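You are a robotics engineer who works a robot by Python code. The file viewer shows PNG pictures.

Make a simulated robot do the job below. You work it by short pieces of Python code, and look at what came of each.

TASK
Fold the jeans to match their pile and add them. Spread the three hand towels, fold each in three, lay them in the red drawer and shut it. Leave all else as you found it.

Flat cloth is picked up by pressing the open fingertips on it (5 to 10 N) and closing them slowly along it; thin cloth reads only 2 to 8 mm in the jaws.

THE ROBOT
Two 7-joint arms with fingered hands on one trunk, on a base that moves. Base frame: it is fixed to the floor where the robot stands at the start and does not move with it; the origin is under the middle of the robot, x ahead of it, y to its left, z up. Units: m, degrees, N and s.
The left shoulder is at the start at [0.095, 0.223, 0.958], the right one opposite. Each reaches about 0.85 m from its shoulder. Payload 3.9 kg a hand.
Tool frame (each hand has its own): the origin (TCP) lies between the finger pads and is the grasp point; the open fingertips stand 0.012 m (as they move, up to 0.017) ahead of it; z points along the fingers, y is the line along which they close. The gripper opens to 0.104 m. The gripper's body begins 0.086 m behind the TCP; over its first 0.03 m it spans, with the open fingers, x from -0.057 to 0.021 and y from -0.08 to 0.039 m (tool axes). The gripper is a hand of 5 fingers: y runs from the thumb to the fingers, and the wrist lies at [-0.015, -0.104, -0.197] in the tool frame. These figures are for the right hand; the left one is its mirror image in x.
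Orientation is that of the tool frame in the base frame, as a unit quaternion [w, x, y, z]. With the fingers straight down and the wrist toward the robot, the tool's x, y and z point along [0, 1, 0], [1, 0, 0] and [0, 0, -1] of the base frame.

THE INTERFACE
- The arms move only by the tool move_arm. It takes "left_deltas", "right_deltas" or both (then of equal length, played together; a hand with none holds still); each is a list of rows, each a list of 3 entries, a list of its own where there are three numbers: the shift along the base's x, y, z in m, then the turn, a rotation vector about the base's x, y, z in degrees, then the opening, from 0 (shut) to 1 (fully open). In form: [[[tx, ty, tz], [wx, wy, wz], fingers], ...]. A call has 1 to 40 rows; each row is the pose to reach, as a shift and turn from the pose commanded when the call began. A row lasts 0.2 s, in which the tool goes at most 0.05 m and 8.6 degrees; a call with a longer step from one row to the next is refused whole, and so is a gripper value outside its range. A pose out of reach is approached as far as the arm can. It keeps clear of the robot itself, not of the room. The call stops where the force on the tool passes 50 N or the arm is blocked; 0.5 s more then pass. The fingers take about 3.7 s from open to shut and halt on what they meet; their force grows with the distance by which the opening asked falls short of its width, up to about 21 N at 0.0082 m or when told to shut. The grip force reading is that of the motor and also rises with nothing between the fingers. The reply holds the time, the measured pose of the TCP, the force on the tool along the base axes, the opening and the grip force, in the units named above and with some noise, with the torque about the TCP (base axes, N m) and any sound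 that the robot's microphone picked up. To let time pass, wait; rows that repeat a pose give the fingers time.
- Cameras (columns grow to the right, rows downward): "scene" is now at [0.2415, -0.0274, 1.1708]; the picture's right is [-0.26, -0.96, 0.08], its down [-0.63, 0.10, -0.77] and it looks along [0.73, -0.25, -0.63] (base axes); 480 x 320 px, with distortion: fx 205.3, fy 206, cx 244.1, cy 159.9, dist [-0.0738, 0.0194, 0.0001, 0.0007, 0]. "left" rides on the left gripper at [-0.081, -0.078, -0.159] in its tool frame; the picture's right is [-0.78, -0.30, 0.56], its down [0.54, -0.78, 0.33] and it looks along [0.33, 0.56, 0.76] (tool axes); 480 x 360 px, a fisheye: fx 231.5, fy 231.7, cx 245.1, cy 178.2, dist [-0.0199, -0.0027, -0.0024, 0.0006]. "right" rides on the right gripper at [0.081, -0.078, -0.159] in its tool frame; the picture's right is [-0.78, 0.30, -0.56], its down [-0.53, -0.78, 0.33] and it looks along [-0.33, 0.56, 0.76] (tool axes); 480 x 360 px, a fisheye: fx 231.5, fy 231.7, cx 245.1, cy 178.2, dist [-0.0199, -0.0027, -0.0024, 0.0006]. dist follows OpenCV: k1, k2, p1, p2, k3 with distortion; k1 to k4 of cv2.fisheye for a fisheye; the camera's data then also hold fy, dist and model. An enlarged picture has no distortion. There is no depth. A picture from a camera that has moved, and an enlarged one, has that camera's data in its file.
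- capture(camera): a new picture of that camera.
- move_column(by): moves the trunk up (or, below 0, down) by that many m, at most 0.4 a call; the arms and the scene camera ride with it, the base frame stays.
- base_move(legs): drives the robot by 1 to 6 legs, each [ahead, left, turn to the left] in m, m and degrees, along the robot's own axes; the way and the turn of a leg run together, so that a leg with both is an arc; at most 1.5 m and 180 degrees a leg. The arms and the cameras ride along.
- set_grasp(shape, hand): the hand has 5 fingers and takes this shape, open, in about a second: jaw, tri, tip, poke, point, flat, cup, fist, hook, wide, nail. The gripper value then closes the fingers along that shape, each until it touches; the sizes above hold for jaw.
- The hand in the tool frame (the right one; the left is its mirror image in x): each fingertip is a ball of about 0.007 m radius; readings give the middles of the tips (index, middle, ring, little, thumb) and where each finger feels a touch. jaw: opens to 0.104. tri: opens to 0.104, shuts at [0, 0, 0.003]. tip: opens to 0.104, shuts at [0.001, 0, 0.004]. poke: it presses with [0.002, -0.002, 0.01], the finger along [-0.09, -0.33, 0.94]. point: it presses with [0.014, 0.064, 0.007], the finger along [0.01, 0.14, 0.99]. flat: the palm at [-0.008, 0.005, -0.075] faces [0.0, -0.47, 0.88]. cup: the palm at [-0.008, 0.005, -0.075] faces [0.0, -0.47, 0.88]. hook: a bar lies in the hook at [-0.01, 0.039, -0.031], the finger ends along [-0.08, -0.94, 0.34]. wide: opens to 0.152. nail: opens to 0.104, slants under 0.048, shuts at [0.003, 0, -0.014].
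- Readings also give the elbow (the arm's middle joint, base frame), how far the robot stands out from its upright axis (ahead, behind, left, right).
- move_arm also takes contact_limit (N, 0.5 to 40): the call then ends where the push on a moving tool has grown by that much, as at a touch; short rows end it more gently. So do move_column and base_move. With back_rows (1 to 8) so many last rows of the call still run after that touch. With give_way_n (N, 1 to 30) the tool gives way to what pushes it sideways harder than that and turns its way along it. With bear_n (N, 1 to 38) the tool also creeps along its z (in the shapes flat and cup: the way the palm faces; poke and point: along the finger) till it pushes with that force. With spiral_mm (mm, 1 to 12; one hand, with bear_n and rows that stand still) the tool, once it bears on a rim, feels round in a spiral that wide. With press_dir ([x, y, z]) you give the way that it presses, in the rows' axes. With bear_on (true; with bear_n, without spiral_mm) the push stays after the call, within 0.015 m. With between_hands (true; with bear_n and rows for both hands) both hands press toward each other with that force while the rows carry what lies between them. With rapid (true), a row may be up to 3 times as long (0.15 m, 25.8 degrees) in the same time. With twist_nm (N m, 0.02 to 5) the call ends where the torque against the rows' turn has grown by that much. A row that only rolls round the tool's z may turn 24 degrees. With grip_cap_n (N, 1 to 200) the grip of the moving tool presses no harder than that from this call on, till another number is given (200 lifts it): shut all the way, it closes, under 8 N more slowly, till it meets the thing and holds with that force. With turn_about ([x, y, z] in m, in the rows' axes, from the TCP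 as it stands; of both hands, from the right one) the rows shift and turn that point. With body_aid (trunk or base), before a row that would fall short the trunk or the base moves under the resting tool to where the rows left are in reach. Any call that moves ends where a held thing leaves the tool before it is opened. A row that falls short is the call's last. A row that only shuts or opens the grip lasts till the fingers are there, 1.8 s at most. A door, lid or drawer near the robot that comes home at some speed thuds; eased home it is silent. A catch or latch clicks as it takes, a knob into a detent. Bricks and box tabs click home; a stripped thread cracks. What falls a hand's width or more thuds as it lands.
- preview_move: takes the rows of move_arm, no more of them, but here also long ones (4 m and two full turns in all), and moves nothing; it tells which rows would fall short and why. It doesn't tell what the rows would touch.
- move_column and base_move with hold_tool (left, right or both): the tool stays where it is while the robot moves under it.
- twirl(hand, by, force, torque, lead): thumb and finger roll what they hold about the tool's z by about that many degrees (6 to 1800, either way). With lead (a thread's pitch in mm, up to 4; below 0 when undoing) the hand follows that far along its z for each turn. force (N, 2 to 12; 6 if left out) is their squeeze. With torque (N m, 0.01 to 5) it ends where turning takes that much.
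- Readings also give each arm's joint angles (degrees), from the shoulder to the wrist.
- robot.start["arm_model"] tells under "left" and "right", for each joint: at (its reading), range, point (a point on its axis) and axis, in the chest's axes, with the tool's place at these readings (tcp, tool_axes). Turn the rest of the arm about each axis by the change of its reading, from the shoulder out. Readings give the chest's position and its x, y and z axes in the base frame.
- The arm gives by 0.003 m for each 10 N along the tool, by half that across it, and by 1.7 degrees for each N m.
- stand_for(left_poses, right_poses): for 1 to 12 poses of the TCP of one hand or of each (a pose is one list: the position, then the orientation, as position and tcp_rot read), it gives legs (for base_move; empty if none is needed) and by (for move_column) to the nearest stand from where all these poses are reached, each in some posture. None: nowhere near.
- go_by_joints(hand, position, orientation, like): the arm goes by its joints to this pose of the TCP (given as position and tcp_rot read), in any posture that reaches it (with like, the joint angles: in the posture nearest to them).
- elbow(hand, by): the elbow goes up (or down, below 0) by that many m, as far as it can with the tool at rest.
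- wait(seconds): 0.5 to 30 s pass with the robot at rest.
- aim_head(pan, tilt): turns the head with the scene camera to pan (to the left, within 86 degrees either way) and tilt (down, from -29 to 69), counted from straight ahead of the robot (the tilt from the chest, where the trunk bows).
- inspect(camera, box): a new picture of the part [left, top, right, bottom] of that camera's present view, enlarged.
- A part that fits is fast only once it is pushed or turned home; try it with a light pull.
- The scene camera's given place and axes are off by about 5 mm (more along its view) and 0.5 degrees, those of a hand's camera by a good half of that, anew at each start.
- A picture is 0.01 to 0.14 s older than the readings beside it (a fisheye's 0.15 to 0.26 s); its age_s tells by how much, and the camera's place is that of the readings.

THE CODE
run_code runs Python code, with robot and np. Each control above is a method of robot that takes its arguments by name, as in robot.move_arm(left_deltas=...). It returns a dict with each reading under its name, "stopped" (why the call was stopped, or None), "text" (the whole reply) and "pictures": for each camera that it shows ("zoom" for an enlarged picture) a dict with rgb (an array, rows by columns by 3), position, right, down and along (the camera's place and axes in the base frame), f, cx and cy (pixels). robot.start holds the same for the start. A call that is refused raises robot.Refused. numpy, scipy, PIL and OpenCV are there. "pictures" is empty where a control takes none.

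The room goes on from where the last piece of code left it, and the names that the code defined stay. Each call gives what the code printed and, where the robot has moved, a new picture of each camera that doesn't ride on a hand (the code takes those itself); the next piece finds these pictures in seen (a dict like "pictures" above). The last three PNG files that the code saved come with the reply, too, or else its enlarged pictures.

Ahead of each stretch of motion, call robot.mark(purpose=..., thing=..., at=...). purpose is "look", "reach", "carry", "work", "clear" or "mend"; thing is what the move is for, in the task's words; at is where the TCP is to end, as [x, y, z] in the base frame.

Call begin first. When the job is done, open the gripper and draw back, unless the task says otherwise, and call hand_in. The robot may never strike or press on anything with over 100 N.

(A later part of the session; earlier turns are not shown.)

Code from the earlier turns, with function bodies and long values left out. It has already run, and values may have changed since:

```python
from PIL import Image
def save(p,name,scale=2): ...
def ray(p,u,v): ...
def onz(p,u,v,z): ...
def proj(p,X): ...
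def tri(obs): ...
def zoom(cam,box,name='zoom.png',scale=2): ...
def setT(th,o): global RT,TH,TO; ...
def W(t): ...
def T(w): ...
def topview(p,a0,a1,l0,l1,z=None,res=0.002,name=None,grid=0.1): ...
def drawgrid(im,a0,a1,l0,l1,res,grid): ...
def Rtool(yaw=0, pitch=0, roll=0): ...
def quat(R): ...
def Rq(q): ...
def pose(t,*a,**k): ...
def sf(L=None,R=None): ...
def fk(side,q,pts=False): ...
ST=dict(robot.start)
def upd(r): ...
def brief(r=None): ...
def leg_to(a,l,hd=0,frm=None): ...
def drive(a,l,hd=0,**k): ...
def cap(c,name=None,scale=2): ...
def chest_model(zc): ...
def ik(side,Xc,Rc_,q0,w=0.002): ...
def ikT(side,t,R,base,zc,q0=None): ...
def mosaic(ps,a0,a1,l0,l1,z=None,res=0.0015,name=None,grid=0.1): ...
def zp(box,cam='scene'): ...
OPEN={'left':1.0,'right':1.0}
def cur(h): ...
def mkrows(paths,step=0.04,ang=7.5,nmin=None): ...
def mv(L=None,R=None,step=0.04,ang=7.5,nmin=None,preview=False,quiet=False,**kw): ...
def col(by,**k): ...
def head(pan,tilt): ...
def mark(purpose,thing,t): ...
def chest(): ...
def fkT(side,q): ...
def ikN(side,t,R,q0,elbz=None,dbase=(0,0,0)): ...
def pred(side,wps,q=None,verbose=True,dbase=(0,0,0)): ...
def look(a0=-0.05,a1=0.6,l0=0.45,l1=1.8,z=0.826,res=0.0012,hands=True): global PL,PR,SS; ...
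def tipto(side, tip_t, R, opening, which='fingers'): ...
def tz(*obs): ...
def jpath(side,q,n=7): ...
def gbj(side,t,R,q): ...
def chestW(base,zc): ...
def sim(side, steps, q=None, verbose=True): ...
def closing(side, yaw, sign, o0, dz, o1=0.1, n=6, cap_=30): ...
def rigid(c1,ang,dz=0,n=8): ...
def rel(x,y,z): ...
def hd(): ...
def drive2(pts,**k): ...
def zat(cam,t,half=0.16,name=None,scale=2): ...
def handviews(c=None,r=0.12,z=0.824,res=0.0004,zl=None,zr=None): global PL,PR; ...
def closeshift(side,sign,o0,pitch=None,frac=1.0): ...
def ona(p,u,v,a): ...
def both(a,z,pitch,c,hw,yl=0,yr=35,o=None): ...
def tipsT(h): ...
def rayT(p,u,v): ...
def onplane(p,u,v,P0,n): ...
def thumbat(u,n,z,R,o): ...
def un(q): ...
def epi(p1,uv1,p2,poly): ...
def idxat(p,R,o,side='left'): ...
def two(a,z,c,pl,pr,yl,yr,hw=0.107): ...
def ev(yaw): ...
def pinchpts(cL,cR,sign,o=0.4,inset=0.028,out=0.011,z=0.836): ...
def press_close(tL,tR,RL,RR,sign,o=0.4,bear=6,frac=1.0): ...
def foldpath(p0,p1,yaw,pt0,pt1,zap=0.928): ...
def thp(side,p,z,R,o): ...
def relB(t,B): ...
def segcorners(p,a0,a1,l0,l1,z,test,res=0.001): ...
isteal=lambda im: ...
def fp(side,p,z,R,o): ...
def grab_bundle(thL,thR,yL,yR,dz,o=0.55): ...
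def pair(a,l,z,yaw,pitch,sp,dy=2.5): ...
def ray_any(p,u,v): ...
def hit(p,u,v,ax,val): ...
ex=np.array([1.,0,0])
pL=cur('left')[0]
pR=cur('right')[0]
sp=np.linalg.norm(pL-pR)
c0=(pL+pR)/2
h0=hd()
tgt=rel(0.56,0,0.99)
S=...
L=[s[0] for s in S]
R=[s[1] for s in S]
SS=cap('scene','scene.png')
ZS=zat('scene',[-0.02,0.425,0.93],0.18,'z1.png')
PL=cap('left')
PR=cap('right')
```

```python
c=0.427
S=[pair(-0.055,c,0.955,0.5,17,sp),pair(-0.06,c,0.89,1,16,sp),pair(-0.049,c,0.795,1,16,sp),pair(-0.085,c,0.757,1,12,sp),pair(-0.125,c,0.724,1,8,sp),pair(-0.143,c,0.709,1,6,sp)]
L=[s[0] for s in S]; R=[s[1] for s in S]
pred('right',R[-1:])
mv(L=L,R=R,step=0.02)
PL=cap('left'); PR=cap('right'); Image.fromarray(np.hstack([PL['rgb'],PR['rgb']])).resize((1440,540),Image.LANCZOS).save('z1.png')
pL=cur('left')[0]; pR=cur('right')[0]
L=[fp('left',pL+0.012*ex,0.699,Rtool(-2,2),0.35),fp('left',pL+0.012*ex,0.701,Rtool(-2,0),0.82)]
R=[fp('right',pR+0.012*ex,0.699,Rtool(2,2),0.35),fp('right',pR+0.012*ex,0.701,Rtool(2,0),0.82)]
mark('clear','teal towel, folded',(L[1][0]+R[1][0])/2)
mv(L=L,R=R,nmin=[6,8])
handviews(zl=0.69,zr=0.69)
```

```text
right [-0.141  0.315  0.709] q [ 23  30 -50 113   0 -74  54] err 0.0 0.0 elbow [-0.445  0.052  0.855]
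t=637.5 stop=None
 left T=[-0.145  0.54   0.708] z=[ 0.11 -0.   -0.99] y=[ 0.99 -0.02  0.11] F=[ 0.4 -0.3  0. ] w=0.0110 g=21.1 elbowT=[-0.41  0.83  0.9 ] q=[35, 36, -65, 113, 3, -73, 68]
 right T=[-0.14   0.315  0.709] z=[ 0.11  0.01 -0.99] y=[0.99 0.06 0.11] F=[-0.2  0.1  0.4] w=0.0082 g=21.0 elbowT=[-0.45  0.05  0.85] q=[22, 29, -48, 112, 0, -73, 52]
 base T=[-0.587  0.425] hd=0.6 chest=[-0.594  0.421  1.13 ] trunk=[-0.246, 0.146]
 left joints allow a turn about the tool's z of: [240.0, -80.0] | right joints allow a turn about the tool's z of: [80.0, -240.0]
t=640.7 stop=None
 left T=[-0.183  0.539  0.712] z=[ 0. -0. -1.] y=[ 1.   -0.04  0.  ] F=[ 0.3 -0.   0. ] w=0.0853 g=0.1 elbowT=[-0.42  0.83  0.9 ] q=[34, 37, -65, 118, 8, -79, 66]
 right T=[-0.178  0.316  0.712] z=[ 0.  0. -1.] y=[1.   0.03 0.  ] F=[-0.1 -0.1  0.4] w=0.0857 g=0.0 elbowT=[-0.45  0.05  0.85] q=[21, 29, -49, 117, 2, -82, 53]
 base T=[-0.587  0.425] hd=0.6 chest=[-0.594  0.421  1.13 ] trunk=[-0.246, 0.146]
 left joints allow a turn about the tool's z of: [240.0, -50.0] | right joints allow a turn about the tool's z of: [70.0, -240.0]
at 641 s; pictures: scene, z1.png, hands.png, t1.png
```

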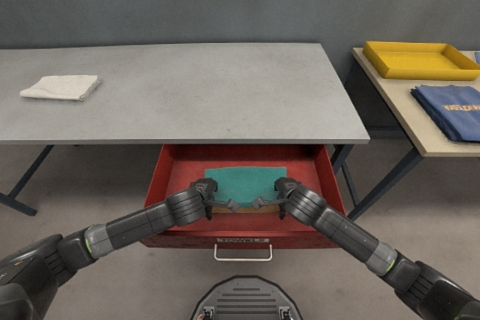

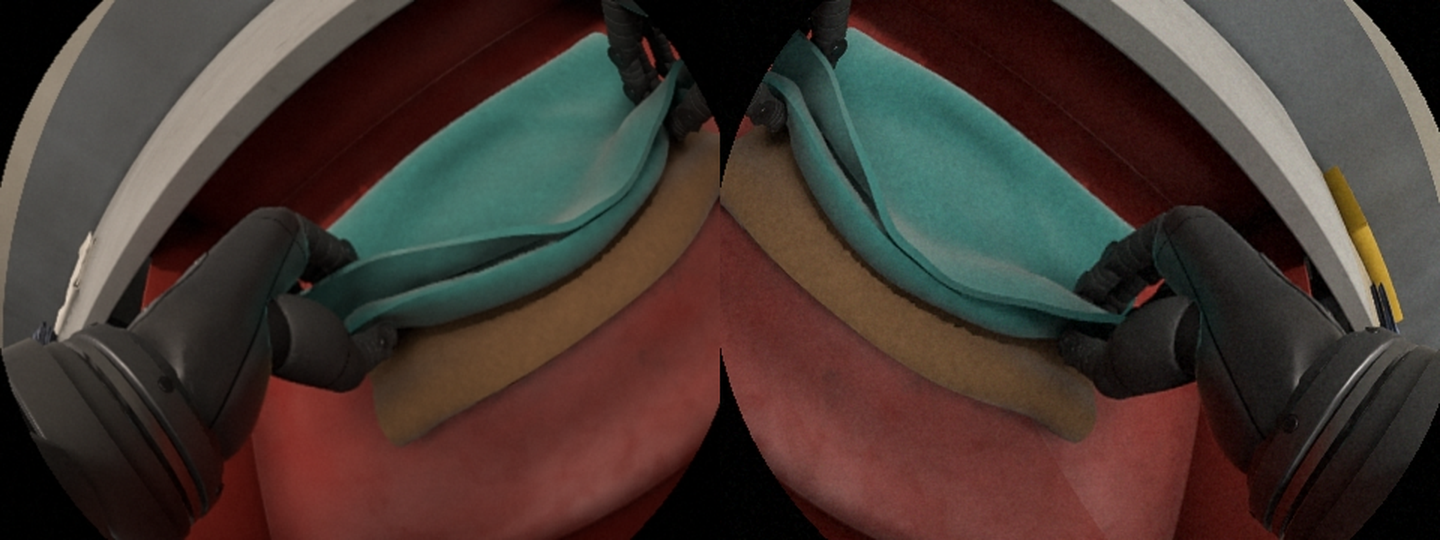

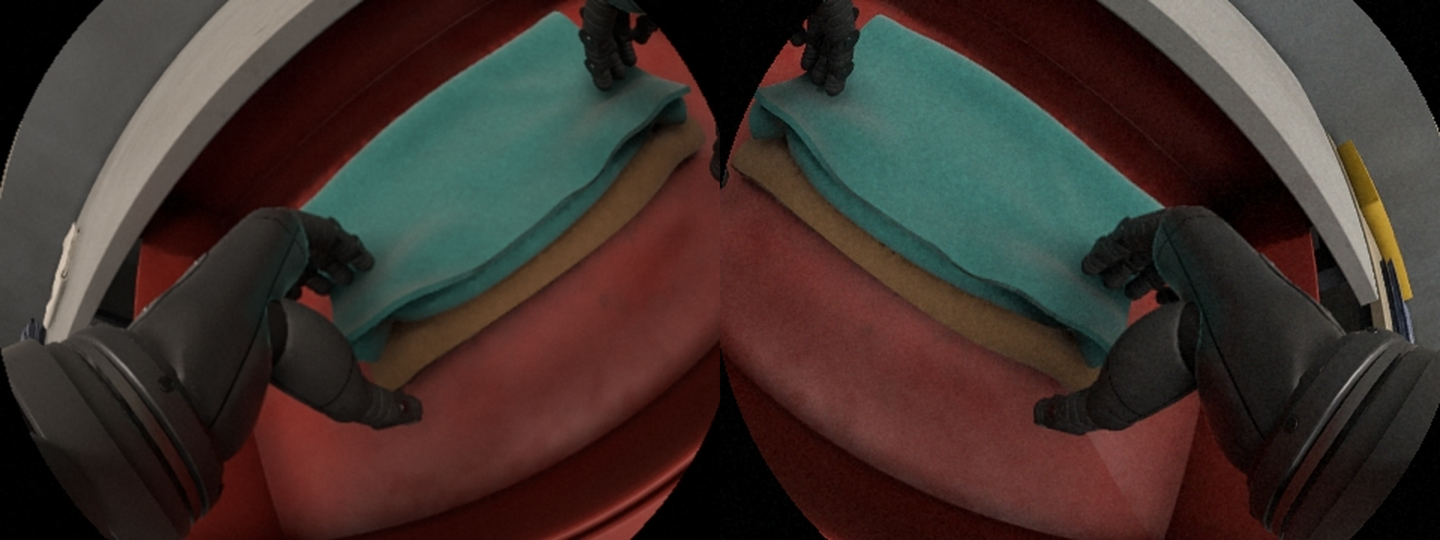

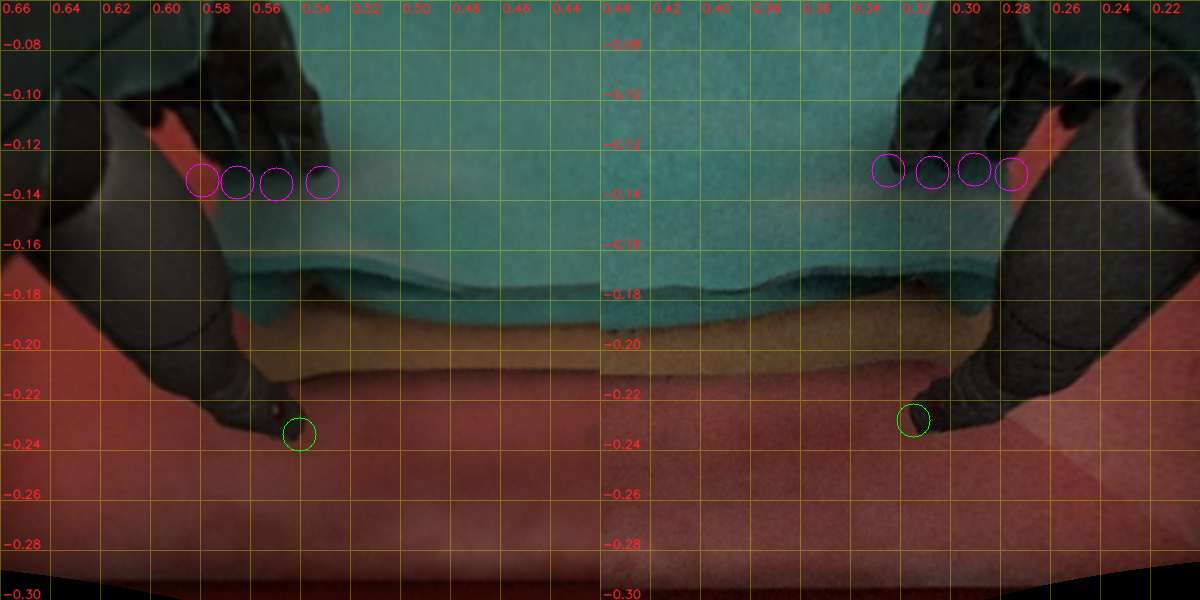

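```python
B=(-0.44,1.30,-3); h0=hd()
tL,tR,yw=pinchpts((0.238,1.420),(0.214,1.123),+1,o=0.6,inset=0.036,out=0.013,z=0.895); print(tL,tR,yw)
fL=(rel(*relB(tL,B)),Rtool(yw-B[2]+h0-2,14),0.6); fR=(rel(*relB(tR,B)),Rtool(yw-B[2]+h0+2,14),0.6)
pL=cur('left')[0]; pR=cur('right')[0]
L=[(pL+[0.005,0,0.04],None,None),([-0.115,0.54,0.85],Rtool(-2,6),0.7),([-0.04,0.54,0.89],Rtool(-2,10),0.62),fL]
R=[(pR+[0.005,0,0.04],None,None),([-0.115,0.31,0.85],Rtool(2,6),0.7),([-0.04,0.31,0.89],Rtool(2,10),0.62),fR]
pred('left',L[-1:]); pred('right',R[-1:])
mark('reach','white towel, folded',(tL+tR)/2-[0,0,0.05])
mv(L=L,R=R,step=0.035,quiet=True)
ZS=zat('scene',[-0.11,0.425,0.69],0.15,'z1.png')
drive(*B)
handviews(zl=0.832,zr=0.832)
Image.open('z1.png').save('z1.png')
```

```text
[0.2607 1.382  0.895 ] [0.2425 1.1568 0.895 ] -4.619923481660399
left [0.107 0.551 0.895] q [ 68  21 -56  74  27 -64  41] err 0.0 0.0 elbow [-0.277  0.753  0.998]
right [0.103 0.325 0.895] q [ 60  13 -42  75  14 -70  37] err 0.0 0.0 elbow [-0.278  0.141  0.96 ]
t=649.3 stop=None
 left T=[0.258 1.397 0.894] z=[ 0.23 -0.02 -0.97] y=[ 0.97 -0.1   0.23] F=[ 0.1 -0.2  0. ] w=0.0627 g=0.0 elbowT=[-0.12  1.62  0.99] q=[66, 21, -53, 75, 25, -65, 40]
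 right T=[0.241 1.172 0.894] z=[ 0.24 -0.02 -0.97] y=[ 0.97 -0.04  0.24] F=[-0.  -0.4  0. ] w=0.0629 g=0.0 elbowT=[-0.15  1.01  0.96] q=[59, 12, -40, 76, 12, -71, 35]
 base T=[-0.447  1.303] hd=-2.3 chest=[-0.447  1.306  1.131] trunk=[-0.246, 0.145]
at 649 s; pictures: scene, hands.png, t1.png, z1.png
```

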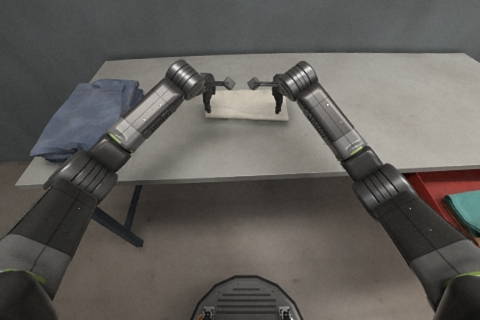

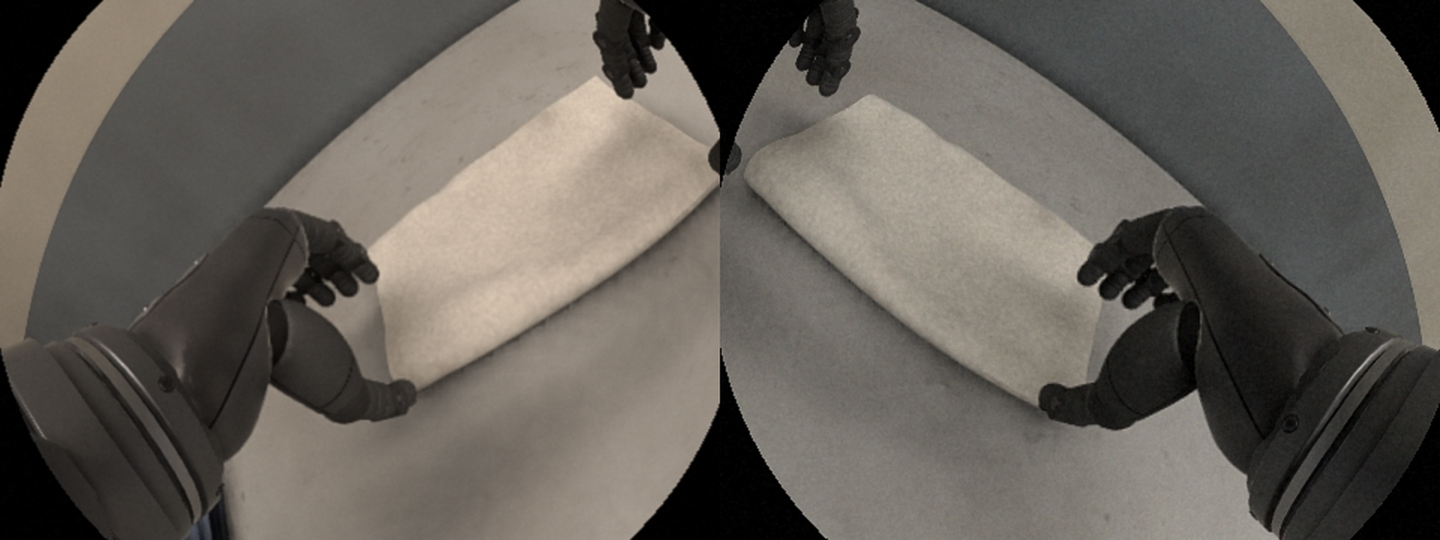

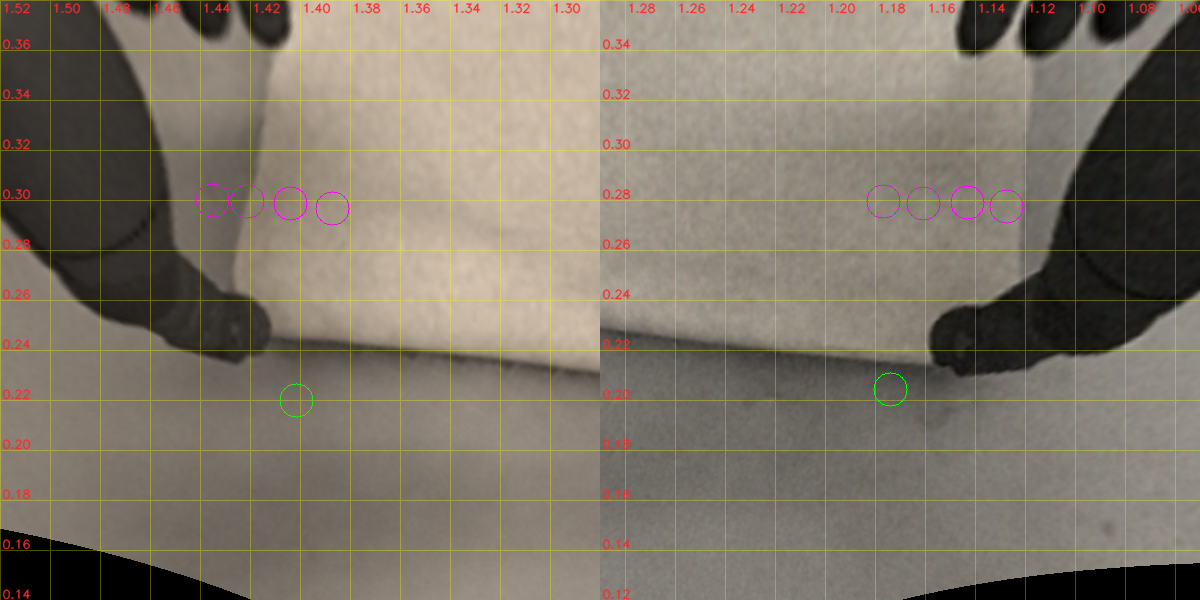

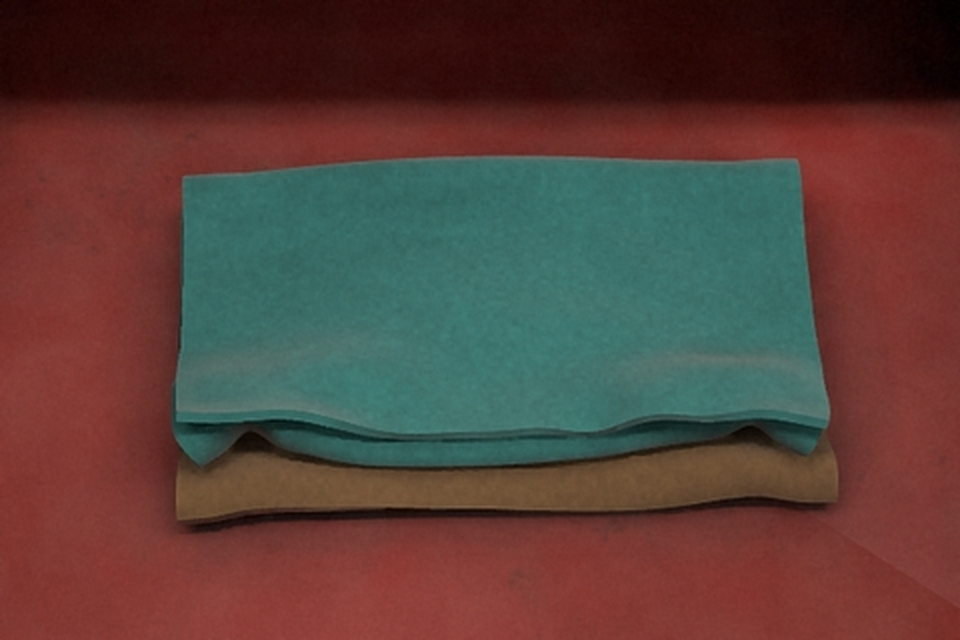

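```python
grab_bundle([0.230,1.388],[0.200,1.160],-8,-3,0.019,o=0.6)
L=closing('left',-8,+1,0.6,0.018,o1=0.1,n=7)+[(None,None,0.0)]; R=closing('right',-3,+1,0.6,0.018,o1=0.1,n=7)+[(None,None,0.0)]
mv(L=L,R=R,nmin=[2]*7+[2],bear_n=4,press_dir=[0,0,-1])
ZL=zat('left',cur('left')[0],0.07,'z2.png'); ZR=zat('right',cur('right')[0],0.07,'z3.png')
PL=cap('left'); PR=cap('right'); Image.fromarray(np.hstack([PL['rgb'],PR['rgb']])).resize((1440,540),Image.LANCZOS).save('hands.png')
```

```text
contact [[0.305 1.371 0.848]
 [0.23  1.388 0.829]] [[0.275 1.162 0.847]
 [0.201 1.159 0.829]] [-0.3  0.   3.7] [ 0.5 -0.5  3.8]
t=655.2 stop=None
 left T=[0.287 1.379 0.837] z=[ 0.5  -0.07 -0.86] y=[ 0.85 -0.13  0.51] F=[ 0.2 -0.9  3.8] w=0.0137 g=20.7 elbowT=[-0.14  1.6   0.94] q=[55, 18, -52, 69, 1, -41, 50]
 right T=[0.258 1.157 0.836] z=[ 0.5  -0.02 -0.86] y=[ 0.86 -0.05  0.5 ] F=[-0.8 -0.4  3.9] w=0.0103 g=20.8 elbowT=[-0.19  1.    0.9 ] q=[47, 14, -40, 75, -8, -49, 47]
 base T=[-0.447  1.303] hd=-2.3 chest=[-0.449  1.305  1.131] trunk=[-0.246, 0.145]
 left joints allow a turn about the tool's z of: [30.0, -90.0] | right joints allow a turn about the tool's z of: [100.0, -50.0]
at 655 s; pictures: scene, z2.png, z3.png, hands.png
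```

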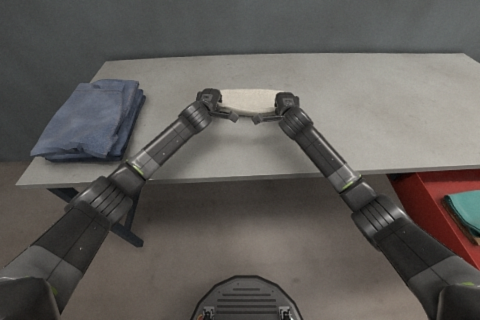

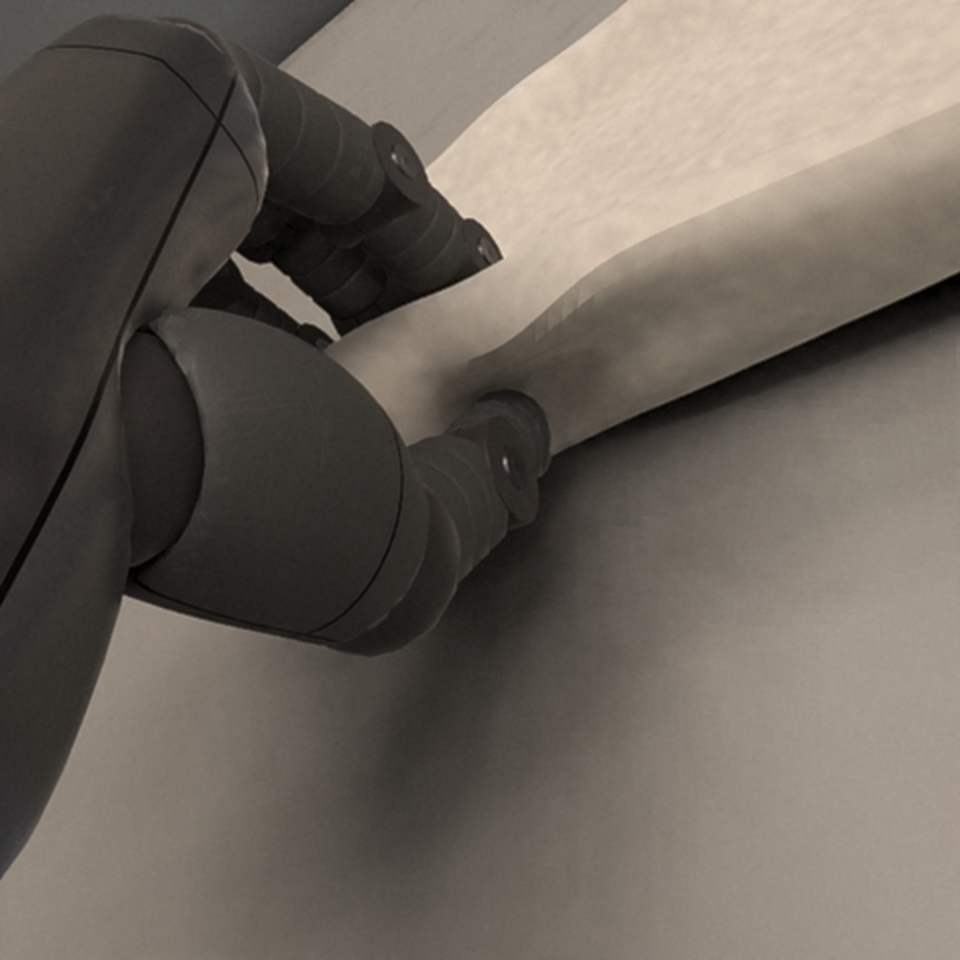

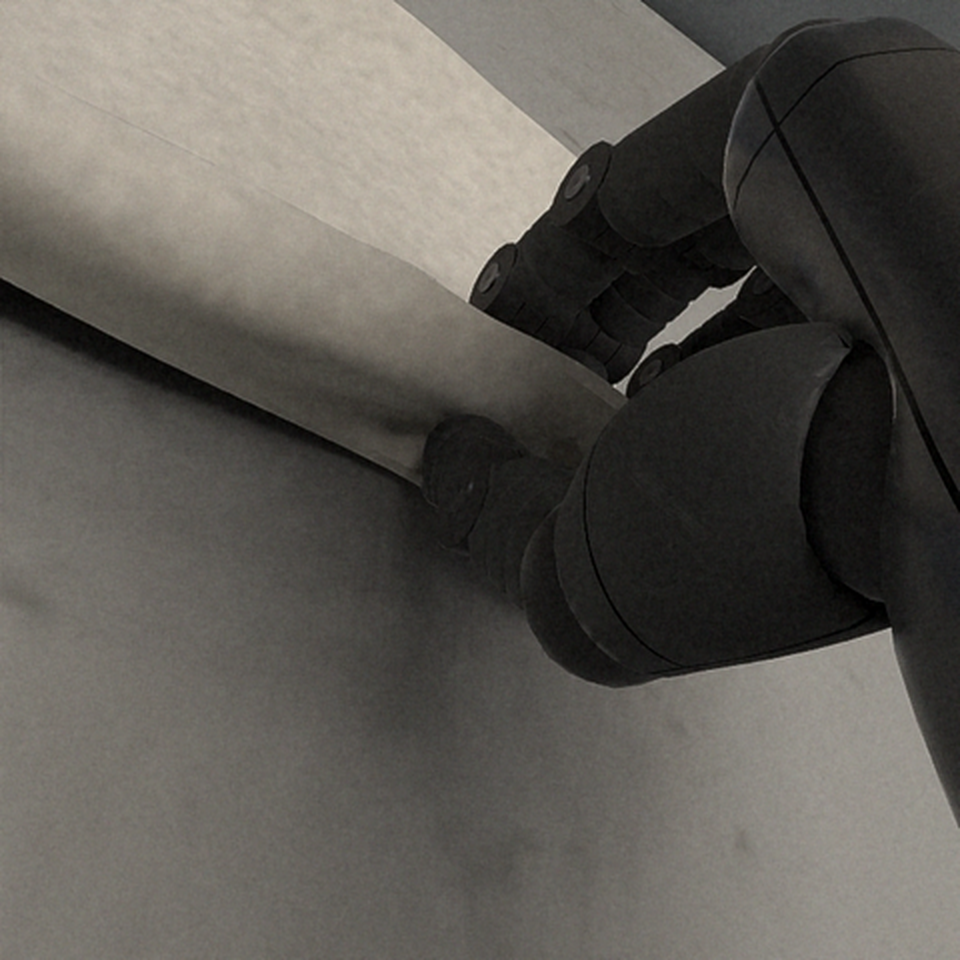

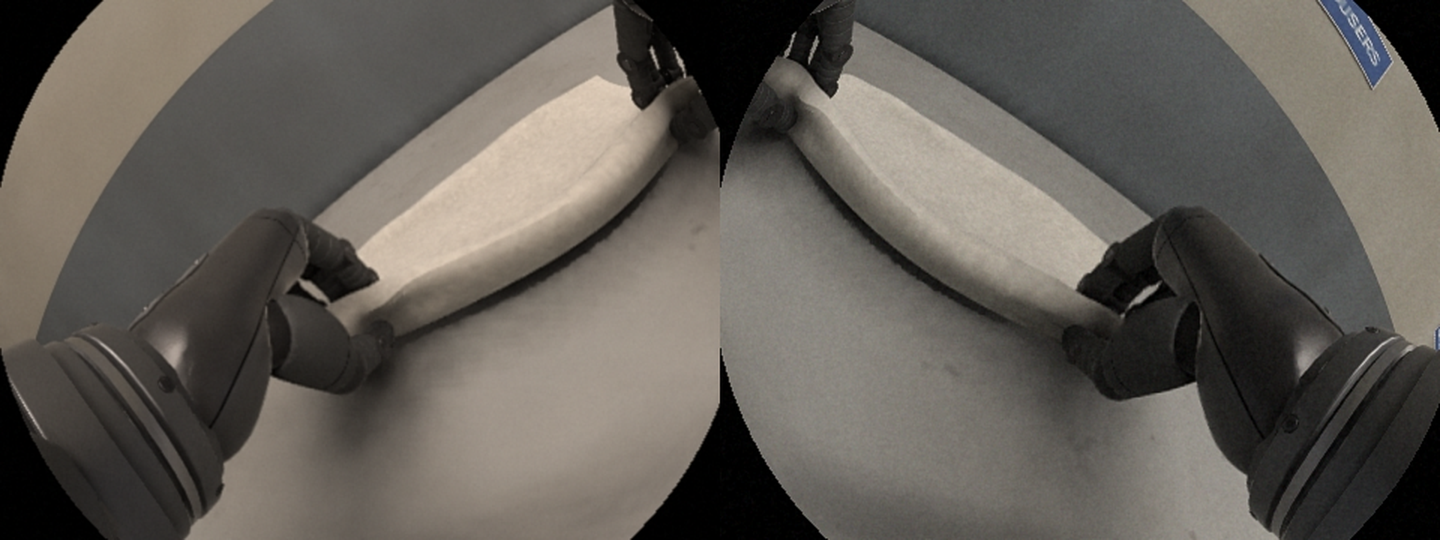

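```python
print(cur('left'),cur('right'),OPEN,hd())
print(ST.keys())
```

```text
(array([0.2871, 1.3788, 0.8372]), array([[ 0.3597,  0.8044,  0.4728],
       [ 0.9331, -0.3109, -0.1811],
       [ 0.0013,  0.5063, -0.8624]])) (array([0.2578, 1.1573, 0.8356]), array([[ 0.2703,  0.8312,  0.4858],
       [ 0.9628, -0.2352, -0.1333],
       [ 0.0035,  0.5037, -0.8639]])) {'left': 0.0, 'right': 0.0} -2.3000000000000007
dict_keys(['stopped', 'text', 'time', 'left_position', 'left_tcp_rot', 'left_force', 'left_torque', 'left_width', 'left_gripper_force', 'left_shape', 'left_fingertips', 'left_joint angles', 'left_elbow', 'right_position', 'right_tcp_rot', 'right_force', 'right_torque', 'right_width', 'right_gripper_force', 'right_shape', 'right_fingertips', 'right_joint angles', 'right_elbow', 'trunk travel left (down, up)', 'robot x, y, heading', 'stands out', 'chest position', 'chest axes', 'head pan, tilt', 'pictures', 'arm_model', "left joints allow a turn about the tool's z of", "right joints allow a turn about the tool's z of", 'left_mean force', 'right_mean force', 'left_touch', 'right_touch', 'stopped in leg 1'])
at 655 s; pictures: none, as the robot has not moved
```

```python
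pL=cur('left')[0];pR=cur('right')[0]
sp=np.linalg.norm(pL-pR); c0=(pL+pR)/2
d=pL-pR; yaw0=np.degrees(np.arctan2(-d[0],d[1])); print(sp,c0,yaw0)
e=rel(0.56,0,0.995)
mark('carry','white hand towel',[-0.147,0.427,0.73])
S=[pair(c0[0]-0.004,c0[1],0.875,yaw0+0.5,26,sp), pair(c0[0]-0.025,c0[1],0.94,yaw0+2,24,sp), pair(e[0],e[1],0.995,hd(),20,sp)]
mv(L=[s[0] for s in S],R=[s[1] for s in S],step=0.022,preview=True)
r=mv(L=[s[0] for s in S],R=[s[1] for s in S],step=0.022)
SS=cap('scene','scene.png')
PL=cap('left'); PR=cap('right'); Image.fromarray(np.hstack([PL['rgb'],PR['rgb']])).resize((1440,540),Image.LANCZOS).save('hands.png')
```

```text
0.22345516328785076 [0.2725 1.2681 0.8364] -7.529883643178529
13 rows: every row is in reach
left fingertips at the last pose, as now bent (base frame): [[0.914, 0.732, 0.994], [0.919, 0.748, 0.994], [0.919, 0.765, 0.995], [0.921, 0.781, 1.008], [0.897, 0.741, 0.992]]
right fingertips at the last pose, as now bent (base frame): [[0.857, 0.527, 0.993], [0.852, 0.511, 0.993], [0.845, 0.495, 0.994], [0.839, 0.482, 1.007], [0.839, 0.526, 0.991]]
t=658.9 stop=None
 left T=[0.117 1.393 0.992] z=[ 0.34 -0.02 -0.94] y=[ 0.94 -0.07  0.34] F=[ 0.3 -0.2 -0.1] w=0.0114 g=21.5 elbowT=[-0.14  1.66  0.99] q=[62, 29, -48, 116, 21, -92, 52]
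 right T=[0.107 1.168 0.992] z=[ 0.34 -0.   -0.94] y=[ 0.94 -0.    0.34] F=[-0.1 -0.7 -0.2] w=0.0059 g=21.4 elbowT=[-0.18  0.97  0.94] q=[53, 19, -34, 115, 13, -96, 38]
 base T=[-0.447  1.303] hd=-2.3 chest=[-0.448  1.305  1.13 ] trunk=[-0.246, 0.145]
 left joints allow a turn about the tool's z of: [220.0, -30.0] | right joints allow a turn about the tool's z of: [60.0, -220.0]
at 660 s; pictures: scene, scene.png, hands.png
```

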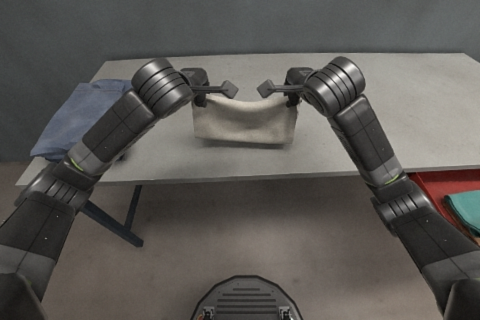

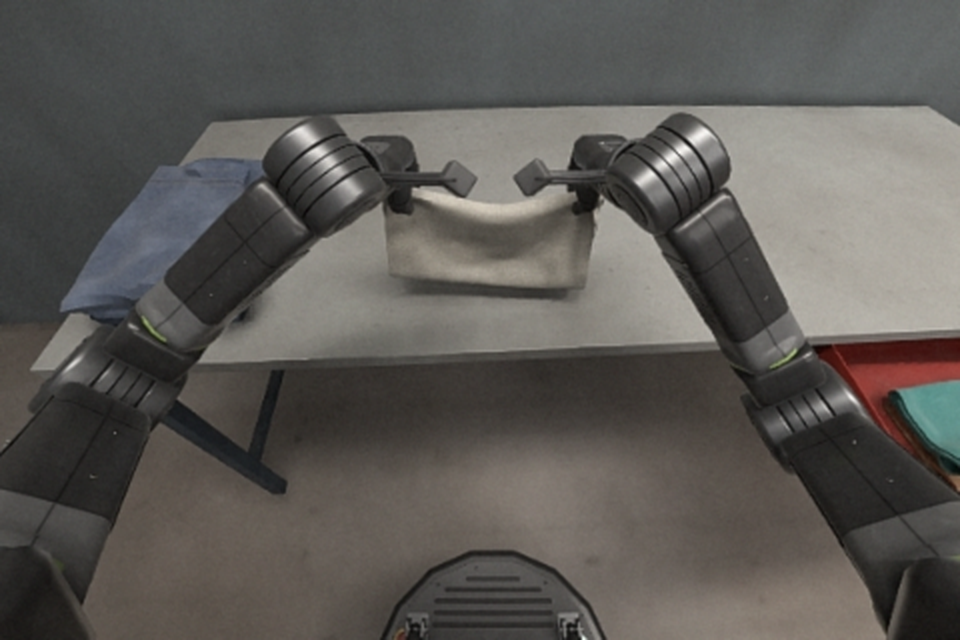

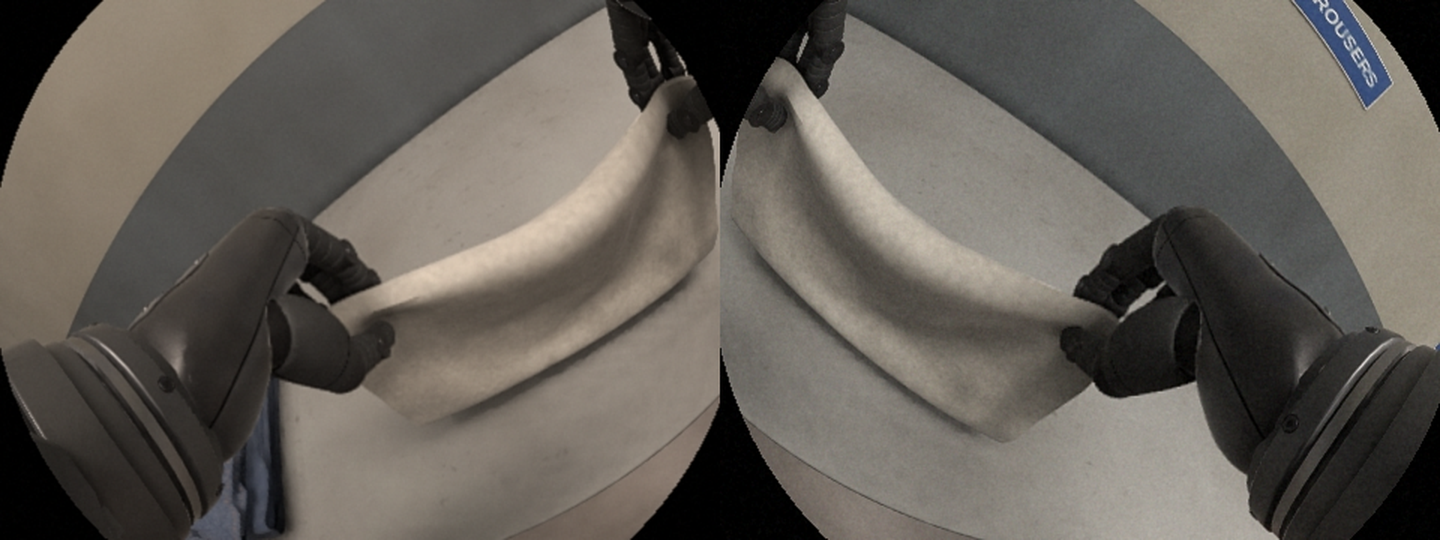

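```python
q=zat('scene',[0.11,1.28,0.93],0.2,'z.png')
print(ST['stands out'])
for uv in [(388/2,273/2),(490/2,286/2),(584/2,289/2)]:
    print([np.round(hit(SS,uv[0],uv[1],0,a),3) for a in (0.09,0.11,0.13)])
```

```text
[0.6, 0.4, 0.45, 0.4]
[array([0.09 , 1.427, 0.9  ]), array([0.11 , 1.433, 0.88 ]), array([0.13 , 1.439, 0.86 ])]
[array([0.09 , 1.279, 0.865]), array([0.11 , 1.278, 0.843]), array([0.13 , 1.277, 0.821])]
[array([0.09 , 1.131, 0.851]), array([0.11 , 1.123, 0.828]), array([0.13 , 1.115, 0.806])]
at 660 s; pictures: z.png
```

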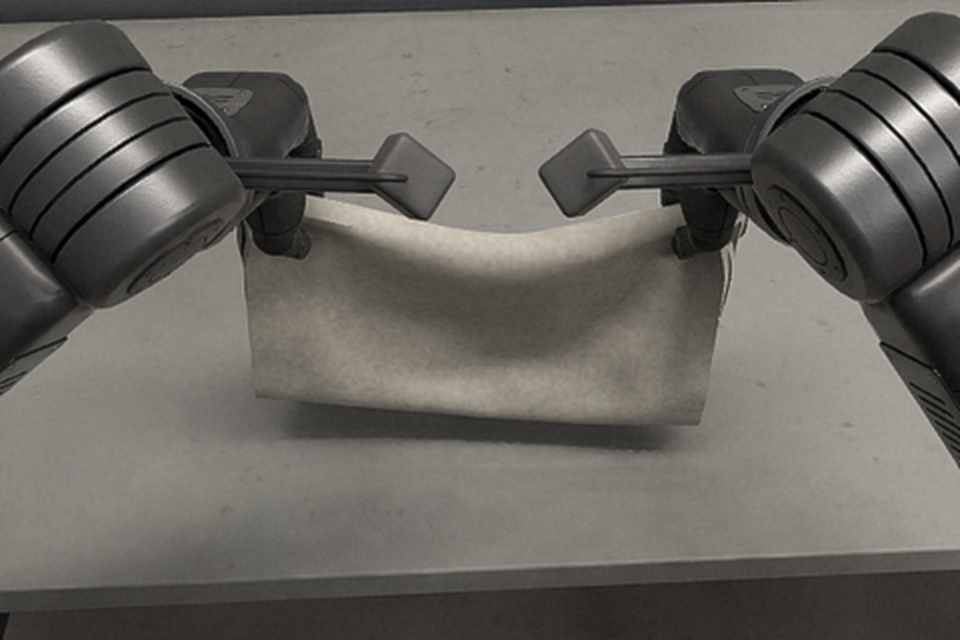

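```python
def tri2(obs):
    A=np.zeros((3,3));b=np.zeros(3)
    for p,u,v in obs:
        o,d=ray_any(p,u,v); d=d/np.linalg.norm(d); M=np.eye(3)-np.outer(d,d); A+=M;b+=M@o
    x=np.linalg.solve(A,b)
    return x.round(3),[round(float(np.linalg.norm(np.cross(x-ray_any(p,u,v)[0],ray_any(p,u,v)[1]/np.linalg.norm(ray_any(p,u,v)[1])))),4) for p,u,v in obs]
print('left corner',tri2([(q,256/2,397/2),(PL,420/1.5,421/1.5)]))
print('right corner',tri2([(q,699/2,425/2),(PR,(1003-720)/1.5,441/1.5)]))
print('right corner',tri2([(q,699/2,425/2),(PL,715/1.5,248/1.5)]))
print('left corner',tri2([(q,256/2,397/2),(PR,(733-720)/1.5,207/1.5)]))
```

```text
left corner (array([0.12 , 1.436, 0.867]), [0.003, 0.003])
right corner (array([0.081, 1.139, 0.861]), [0.0042, 0.0042])
right corner (array([0.093, 1.132, 0.847]), [0.0027, 0.0027])
left corner (array([0.1 , 1.43, 0.89]), [0.0044, 0.0044])
at 660 s; pictures: none, as the robot has not moved
```

```python
mark('carry','white hand towel',[-0.147,0.427,0.73])
r=drive(-0.59,0.425,0)
SS=cap('scene','scene.png')
PL=cap('left'); PR=cap('right'); Image.fromarray(np.hstack([PL['rgb'],PR['rgb']])).resize((1440,540),Image.LANCZOS).save('hands.png')
q=zat('scene',[-0.1,0.427,0.75],0.3,'z.png')
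```

```text
t=665.4 stop=None
 left T=[-0.028  0.513  0.992] z=[ 0.34 -0.01 -0.94] y=[ 0.94 -0.02  0.34] F=[ 0.3 -0.1  0.1] w=0.0114 g=21.2 elbowT=[-0.3   0.77  0.99] q=[63, 29, -48, 116, 21, -92, 52]
 right T=[-0.026  0.289  0.992] z=[ 0.34  0.01 -0.94] y=[0.94 0.05 0.34] F=[ 0.5 -0.5 -0.4] w=0.0059 g=21.4 elbowT=[-0.3   0.07  0.94] q=[53, 19, -35, 115, 13, -96, 38]
 base T=[-0.58   0.394] hd=0.5 chest=[-0.588  0.395  1.13 ] trunk=[-0.246, 0.146]
at 666 s; pictures: scene, scene.png, hands.png, z.png
```

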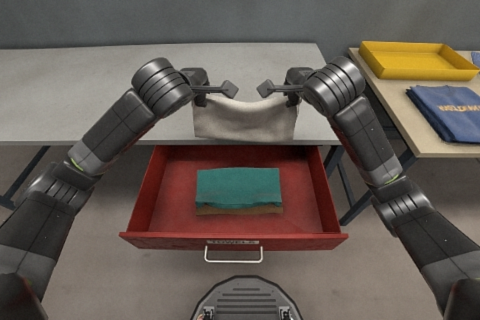

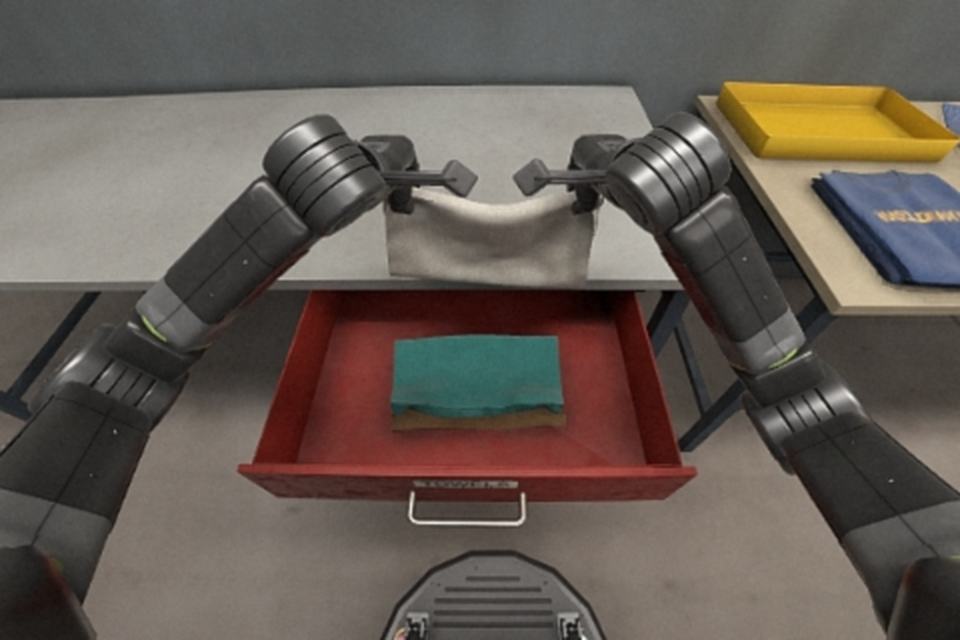

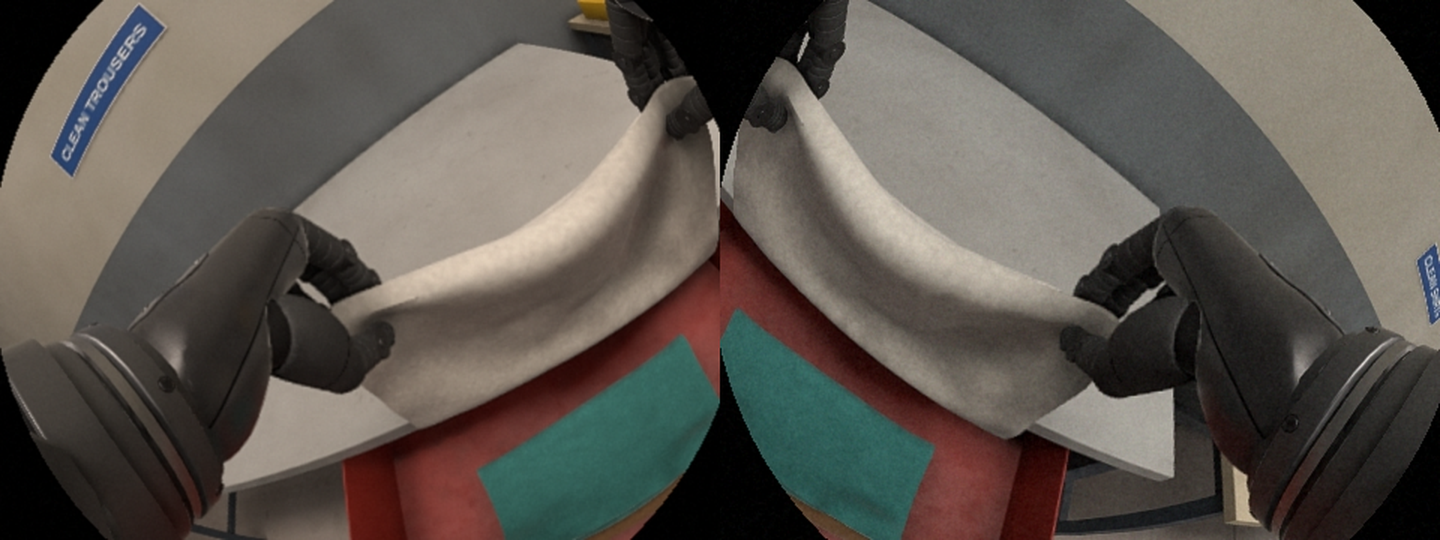

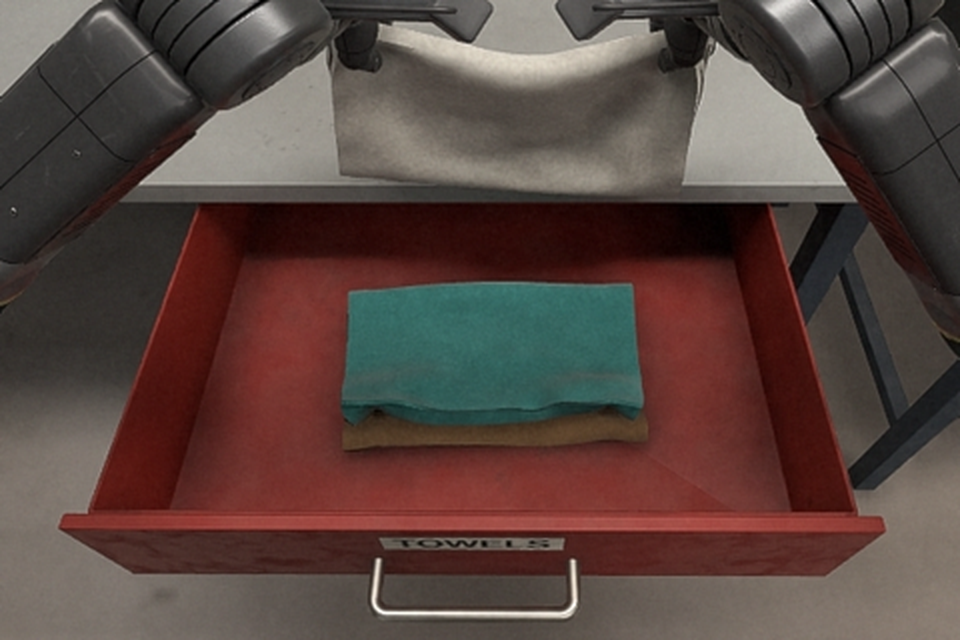

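```python
for nm,(u,v) in dict(tFL=(348,292),tFR=(633,284),tNL=(342,405),tNR=(641,405),tFM=(490,281)).items():
    print(nm,hit(q,u/2,v/2,2,0.69),hit(q,u/2,v/2,2,0.705))
print('teal FL',tri2([(q,348/2,292/2),(PL,478/1.5,470/1.5)]))
print('teal FR',tri2([(q,633/2,284/2),(PL,685/1.5,335/1.5),(PR,(933-720)/1.5,447/1.5)]))
print('teal FL',tri2([(q,348/2,292/2),(PL,478/1.5,470/1.5),(PR,(739-720)/1.5,309/1.5)]))
print('white L',tri2([(q,340/2,175/2),(PL,418/1.5,427/1.5)]))
print('white R',tri2([(q,680/2,196/2),(PR,(1009-720)/1.5,438/1.5)]))
for nm,(u,v) in dict(fL=(60,528),fR=(885,532)).items(): print(nm,hit(q,u/2,v/2,2,0.785))
for nm,(u,v) in dict(hL=(377,609),hR=(572,610),hM=(475,613)).items(): print(nm,hit(q,u/2,v/2,2,0.702))
print('table edge',hit(q,150/2,186/2,2,0.819),hit(q,800/2,185/2,2,0.819))
```

```text
tFL [-0.031  0.577  0.69 ] [-0.042  0.573  0.705]
tFR [-0.018  0.267  0.69 ] [-0.028  0.27   0.705]
tNL [-0.165  0.563  0.69 ] [-0.172  0.559  0.705]
tNR [-0.162  0.272  0.69 ] [-0.169  0.275  0.705]
tFM [-0.015  0.423  0.69 ] [-0.026  0.423  0.705]
teal FL (array([-0.046,  0.573,  0.711]), [0.0015, 0.0015])
teal FR (array([-0.041,  0.28 ,  0.72 ]), [0.0075, 0.0027, 0.0049])
teal FL (array([-0.048,  0.572,  0.714]), [0.0011, 0.0023, 0.0016])
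white L (array([-0.041,  0.55 ,  0.884]), [0.0026, 0.0026])
white R (array([-0.046,  0.254,  0.862]), [0.003, 0.003])
fL [-0.311  0.732  0.785]
fR [-0.308  0.12   0.785]
hL [-0.348  0.504  0.702]
hR [-0.347  0.348  0.702]
hM [-0.35   0.426  0.702]
table edge [0.003 0.752 0.819] [0.011 0.119 0.819]
at 666 s; pictures: none, as the robot has not moved
```

```python
c=0.422
mark('carry','white hand towel',[-0.15,c,0.732])
S=[pair(-0.052,c-0.008,0.972,0.3,20,sp),pair(-0.058,c,0.905,0,19,sp),pair(-0.049,c,0.826,0,16,sp),pair(-0.085,c,0.783,0,12,sp),pair(-0.125,c,0.748,0,8,sp),pair(-0.15,c,0.732,0,6,sp)]
r=mv(L=[s[0] for s in S],R=[s[1] for s in S],step=0.02,preview=True)
if 'every row is in reach' in r['text']:
    r=mv(L=[s[0] for s in S],R=[s[1] for s in S],step=0.02)
    PL=cap('left'); PR=cap('right'); Image.fromarray(np.hstack([PL['rgb'],PR['rgb']])).resize((1440,540),Image.LANCZOS).save('hands.png')
    q=zat('scene',[-0.1,0.427,0.73],0.26,'z.png')
```

```text
18 rows: every row is in reach
left fingertips at the last pose, as now bent (base frame): [[0.466, -0.05, 0.729], [0.47, -0.032, 0.729], [0.469, -0.015, 0.733], [0.472, 0.0, 0.745], [0.449, -0.04, 0.731]]
right fingertips at the last pose, as now bent (base frame): [[0.417, -0.254, 0.729], [0.412, -0.271, 0.729], [0.404, -0.286, 0.732], [0.402, -0.301, 0.745], [0.399, -0.255, 0.731]]
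t=671.3 stop=None
 left T=[-0.15   0.533  0.732] z=[ 0.1  -0.   -0.99] y=[ 0.99 -0.04  0.1 ] F=[ 0.2 -0.3  0.2] w=0.0103 g=20.8 elbowT=[-0.43  0.81  0.9 ] q=[31, 39, -58, 119, 5, -75, 62]
 right T=[-0.15   0.309  0.732] z=[ 0.1   0.01 -0.99] y=[0.99 0.04 0.1 ] F=[-0.   0.1  0.8] w=0.0053 g=21.4 elbowT=[-0.44  0.05  0.84] q=[22, 24, -48, 116, -2, -81, 52]
 base T=[-0.58   0.394] hd=0.5 chest=[-0.59   0.394  1.13 ] trunk=[-0.246, 0.146]
 left joints allow a turn about the tool's z of: [240.0, -80.0] | right joints allow a turn about the tool's z of: [70.0, -250.0]
at 671 s; pictures: scene, hands.png, z.png
```

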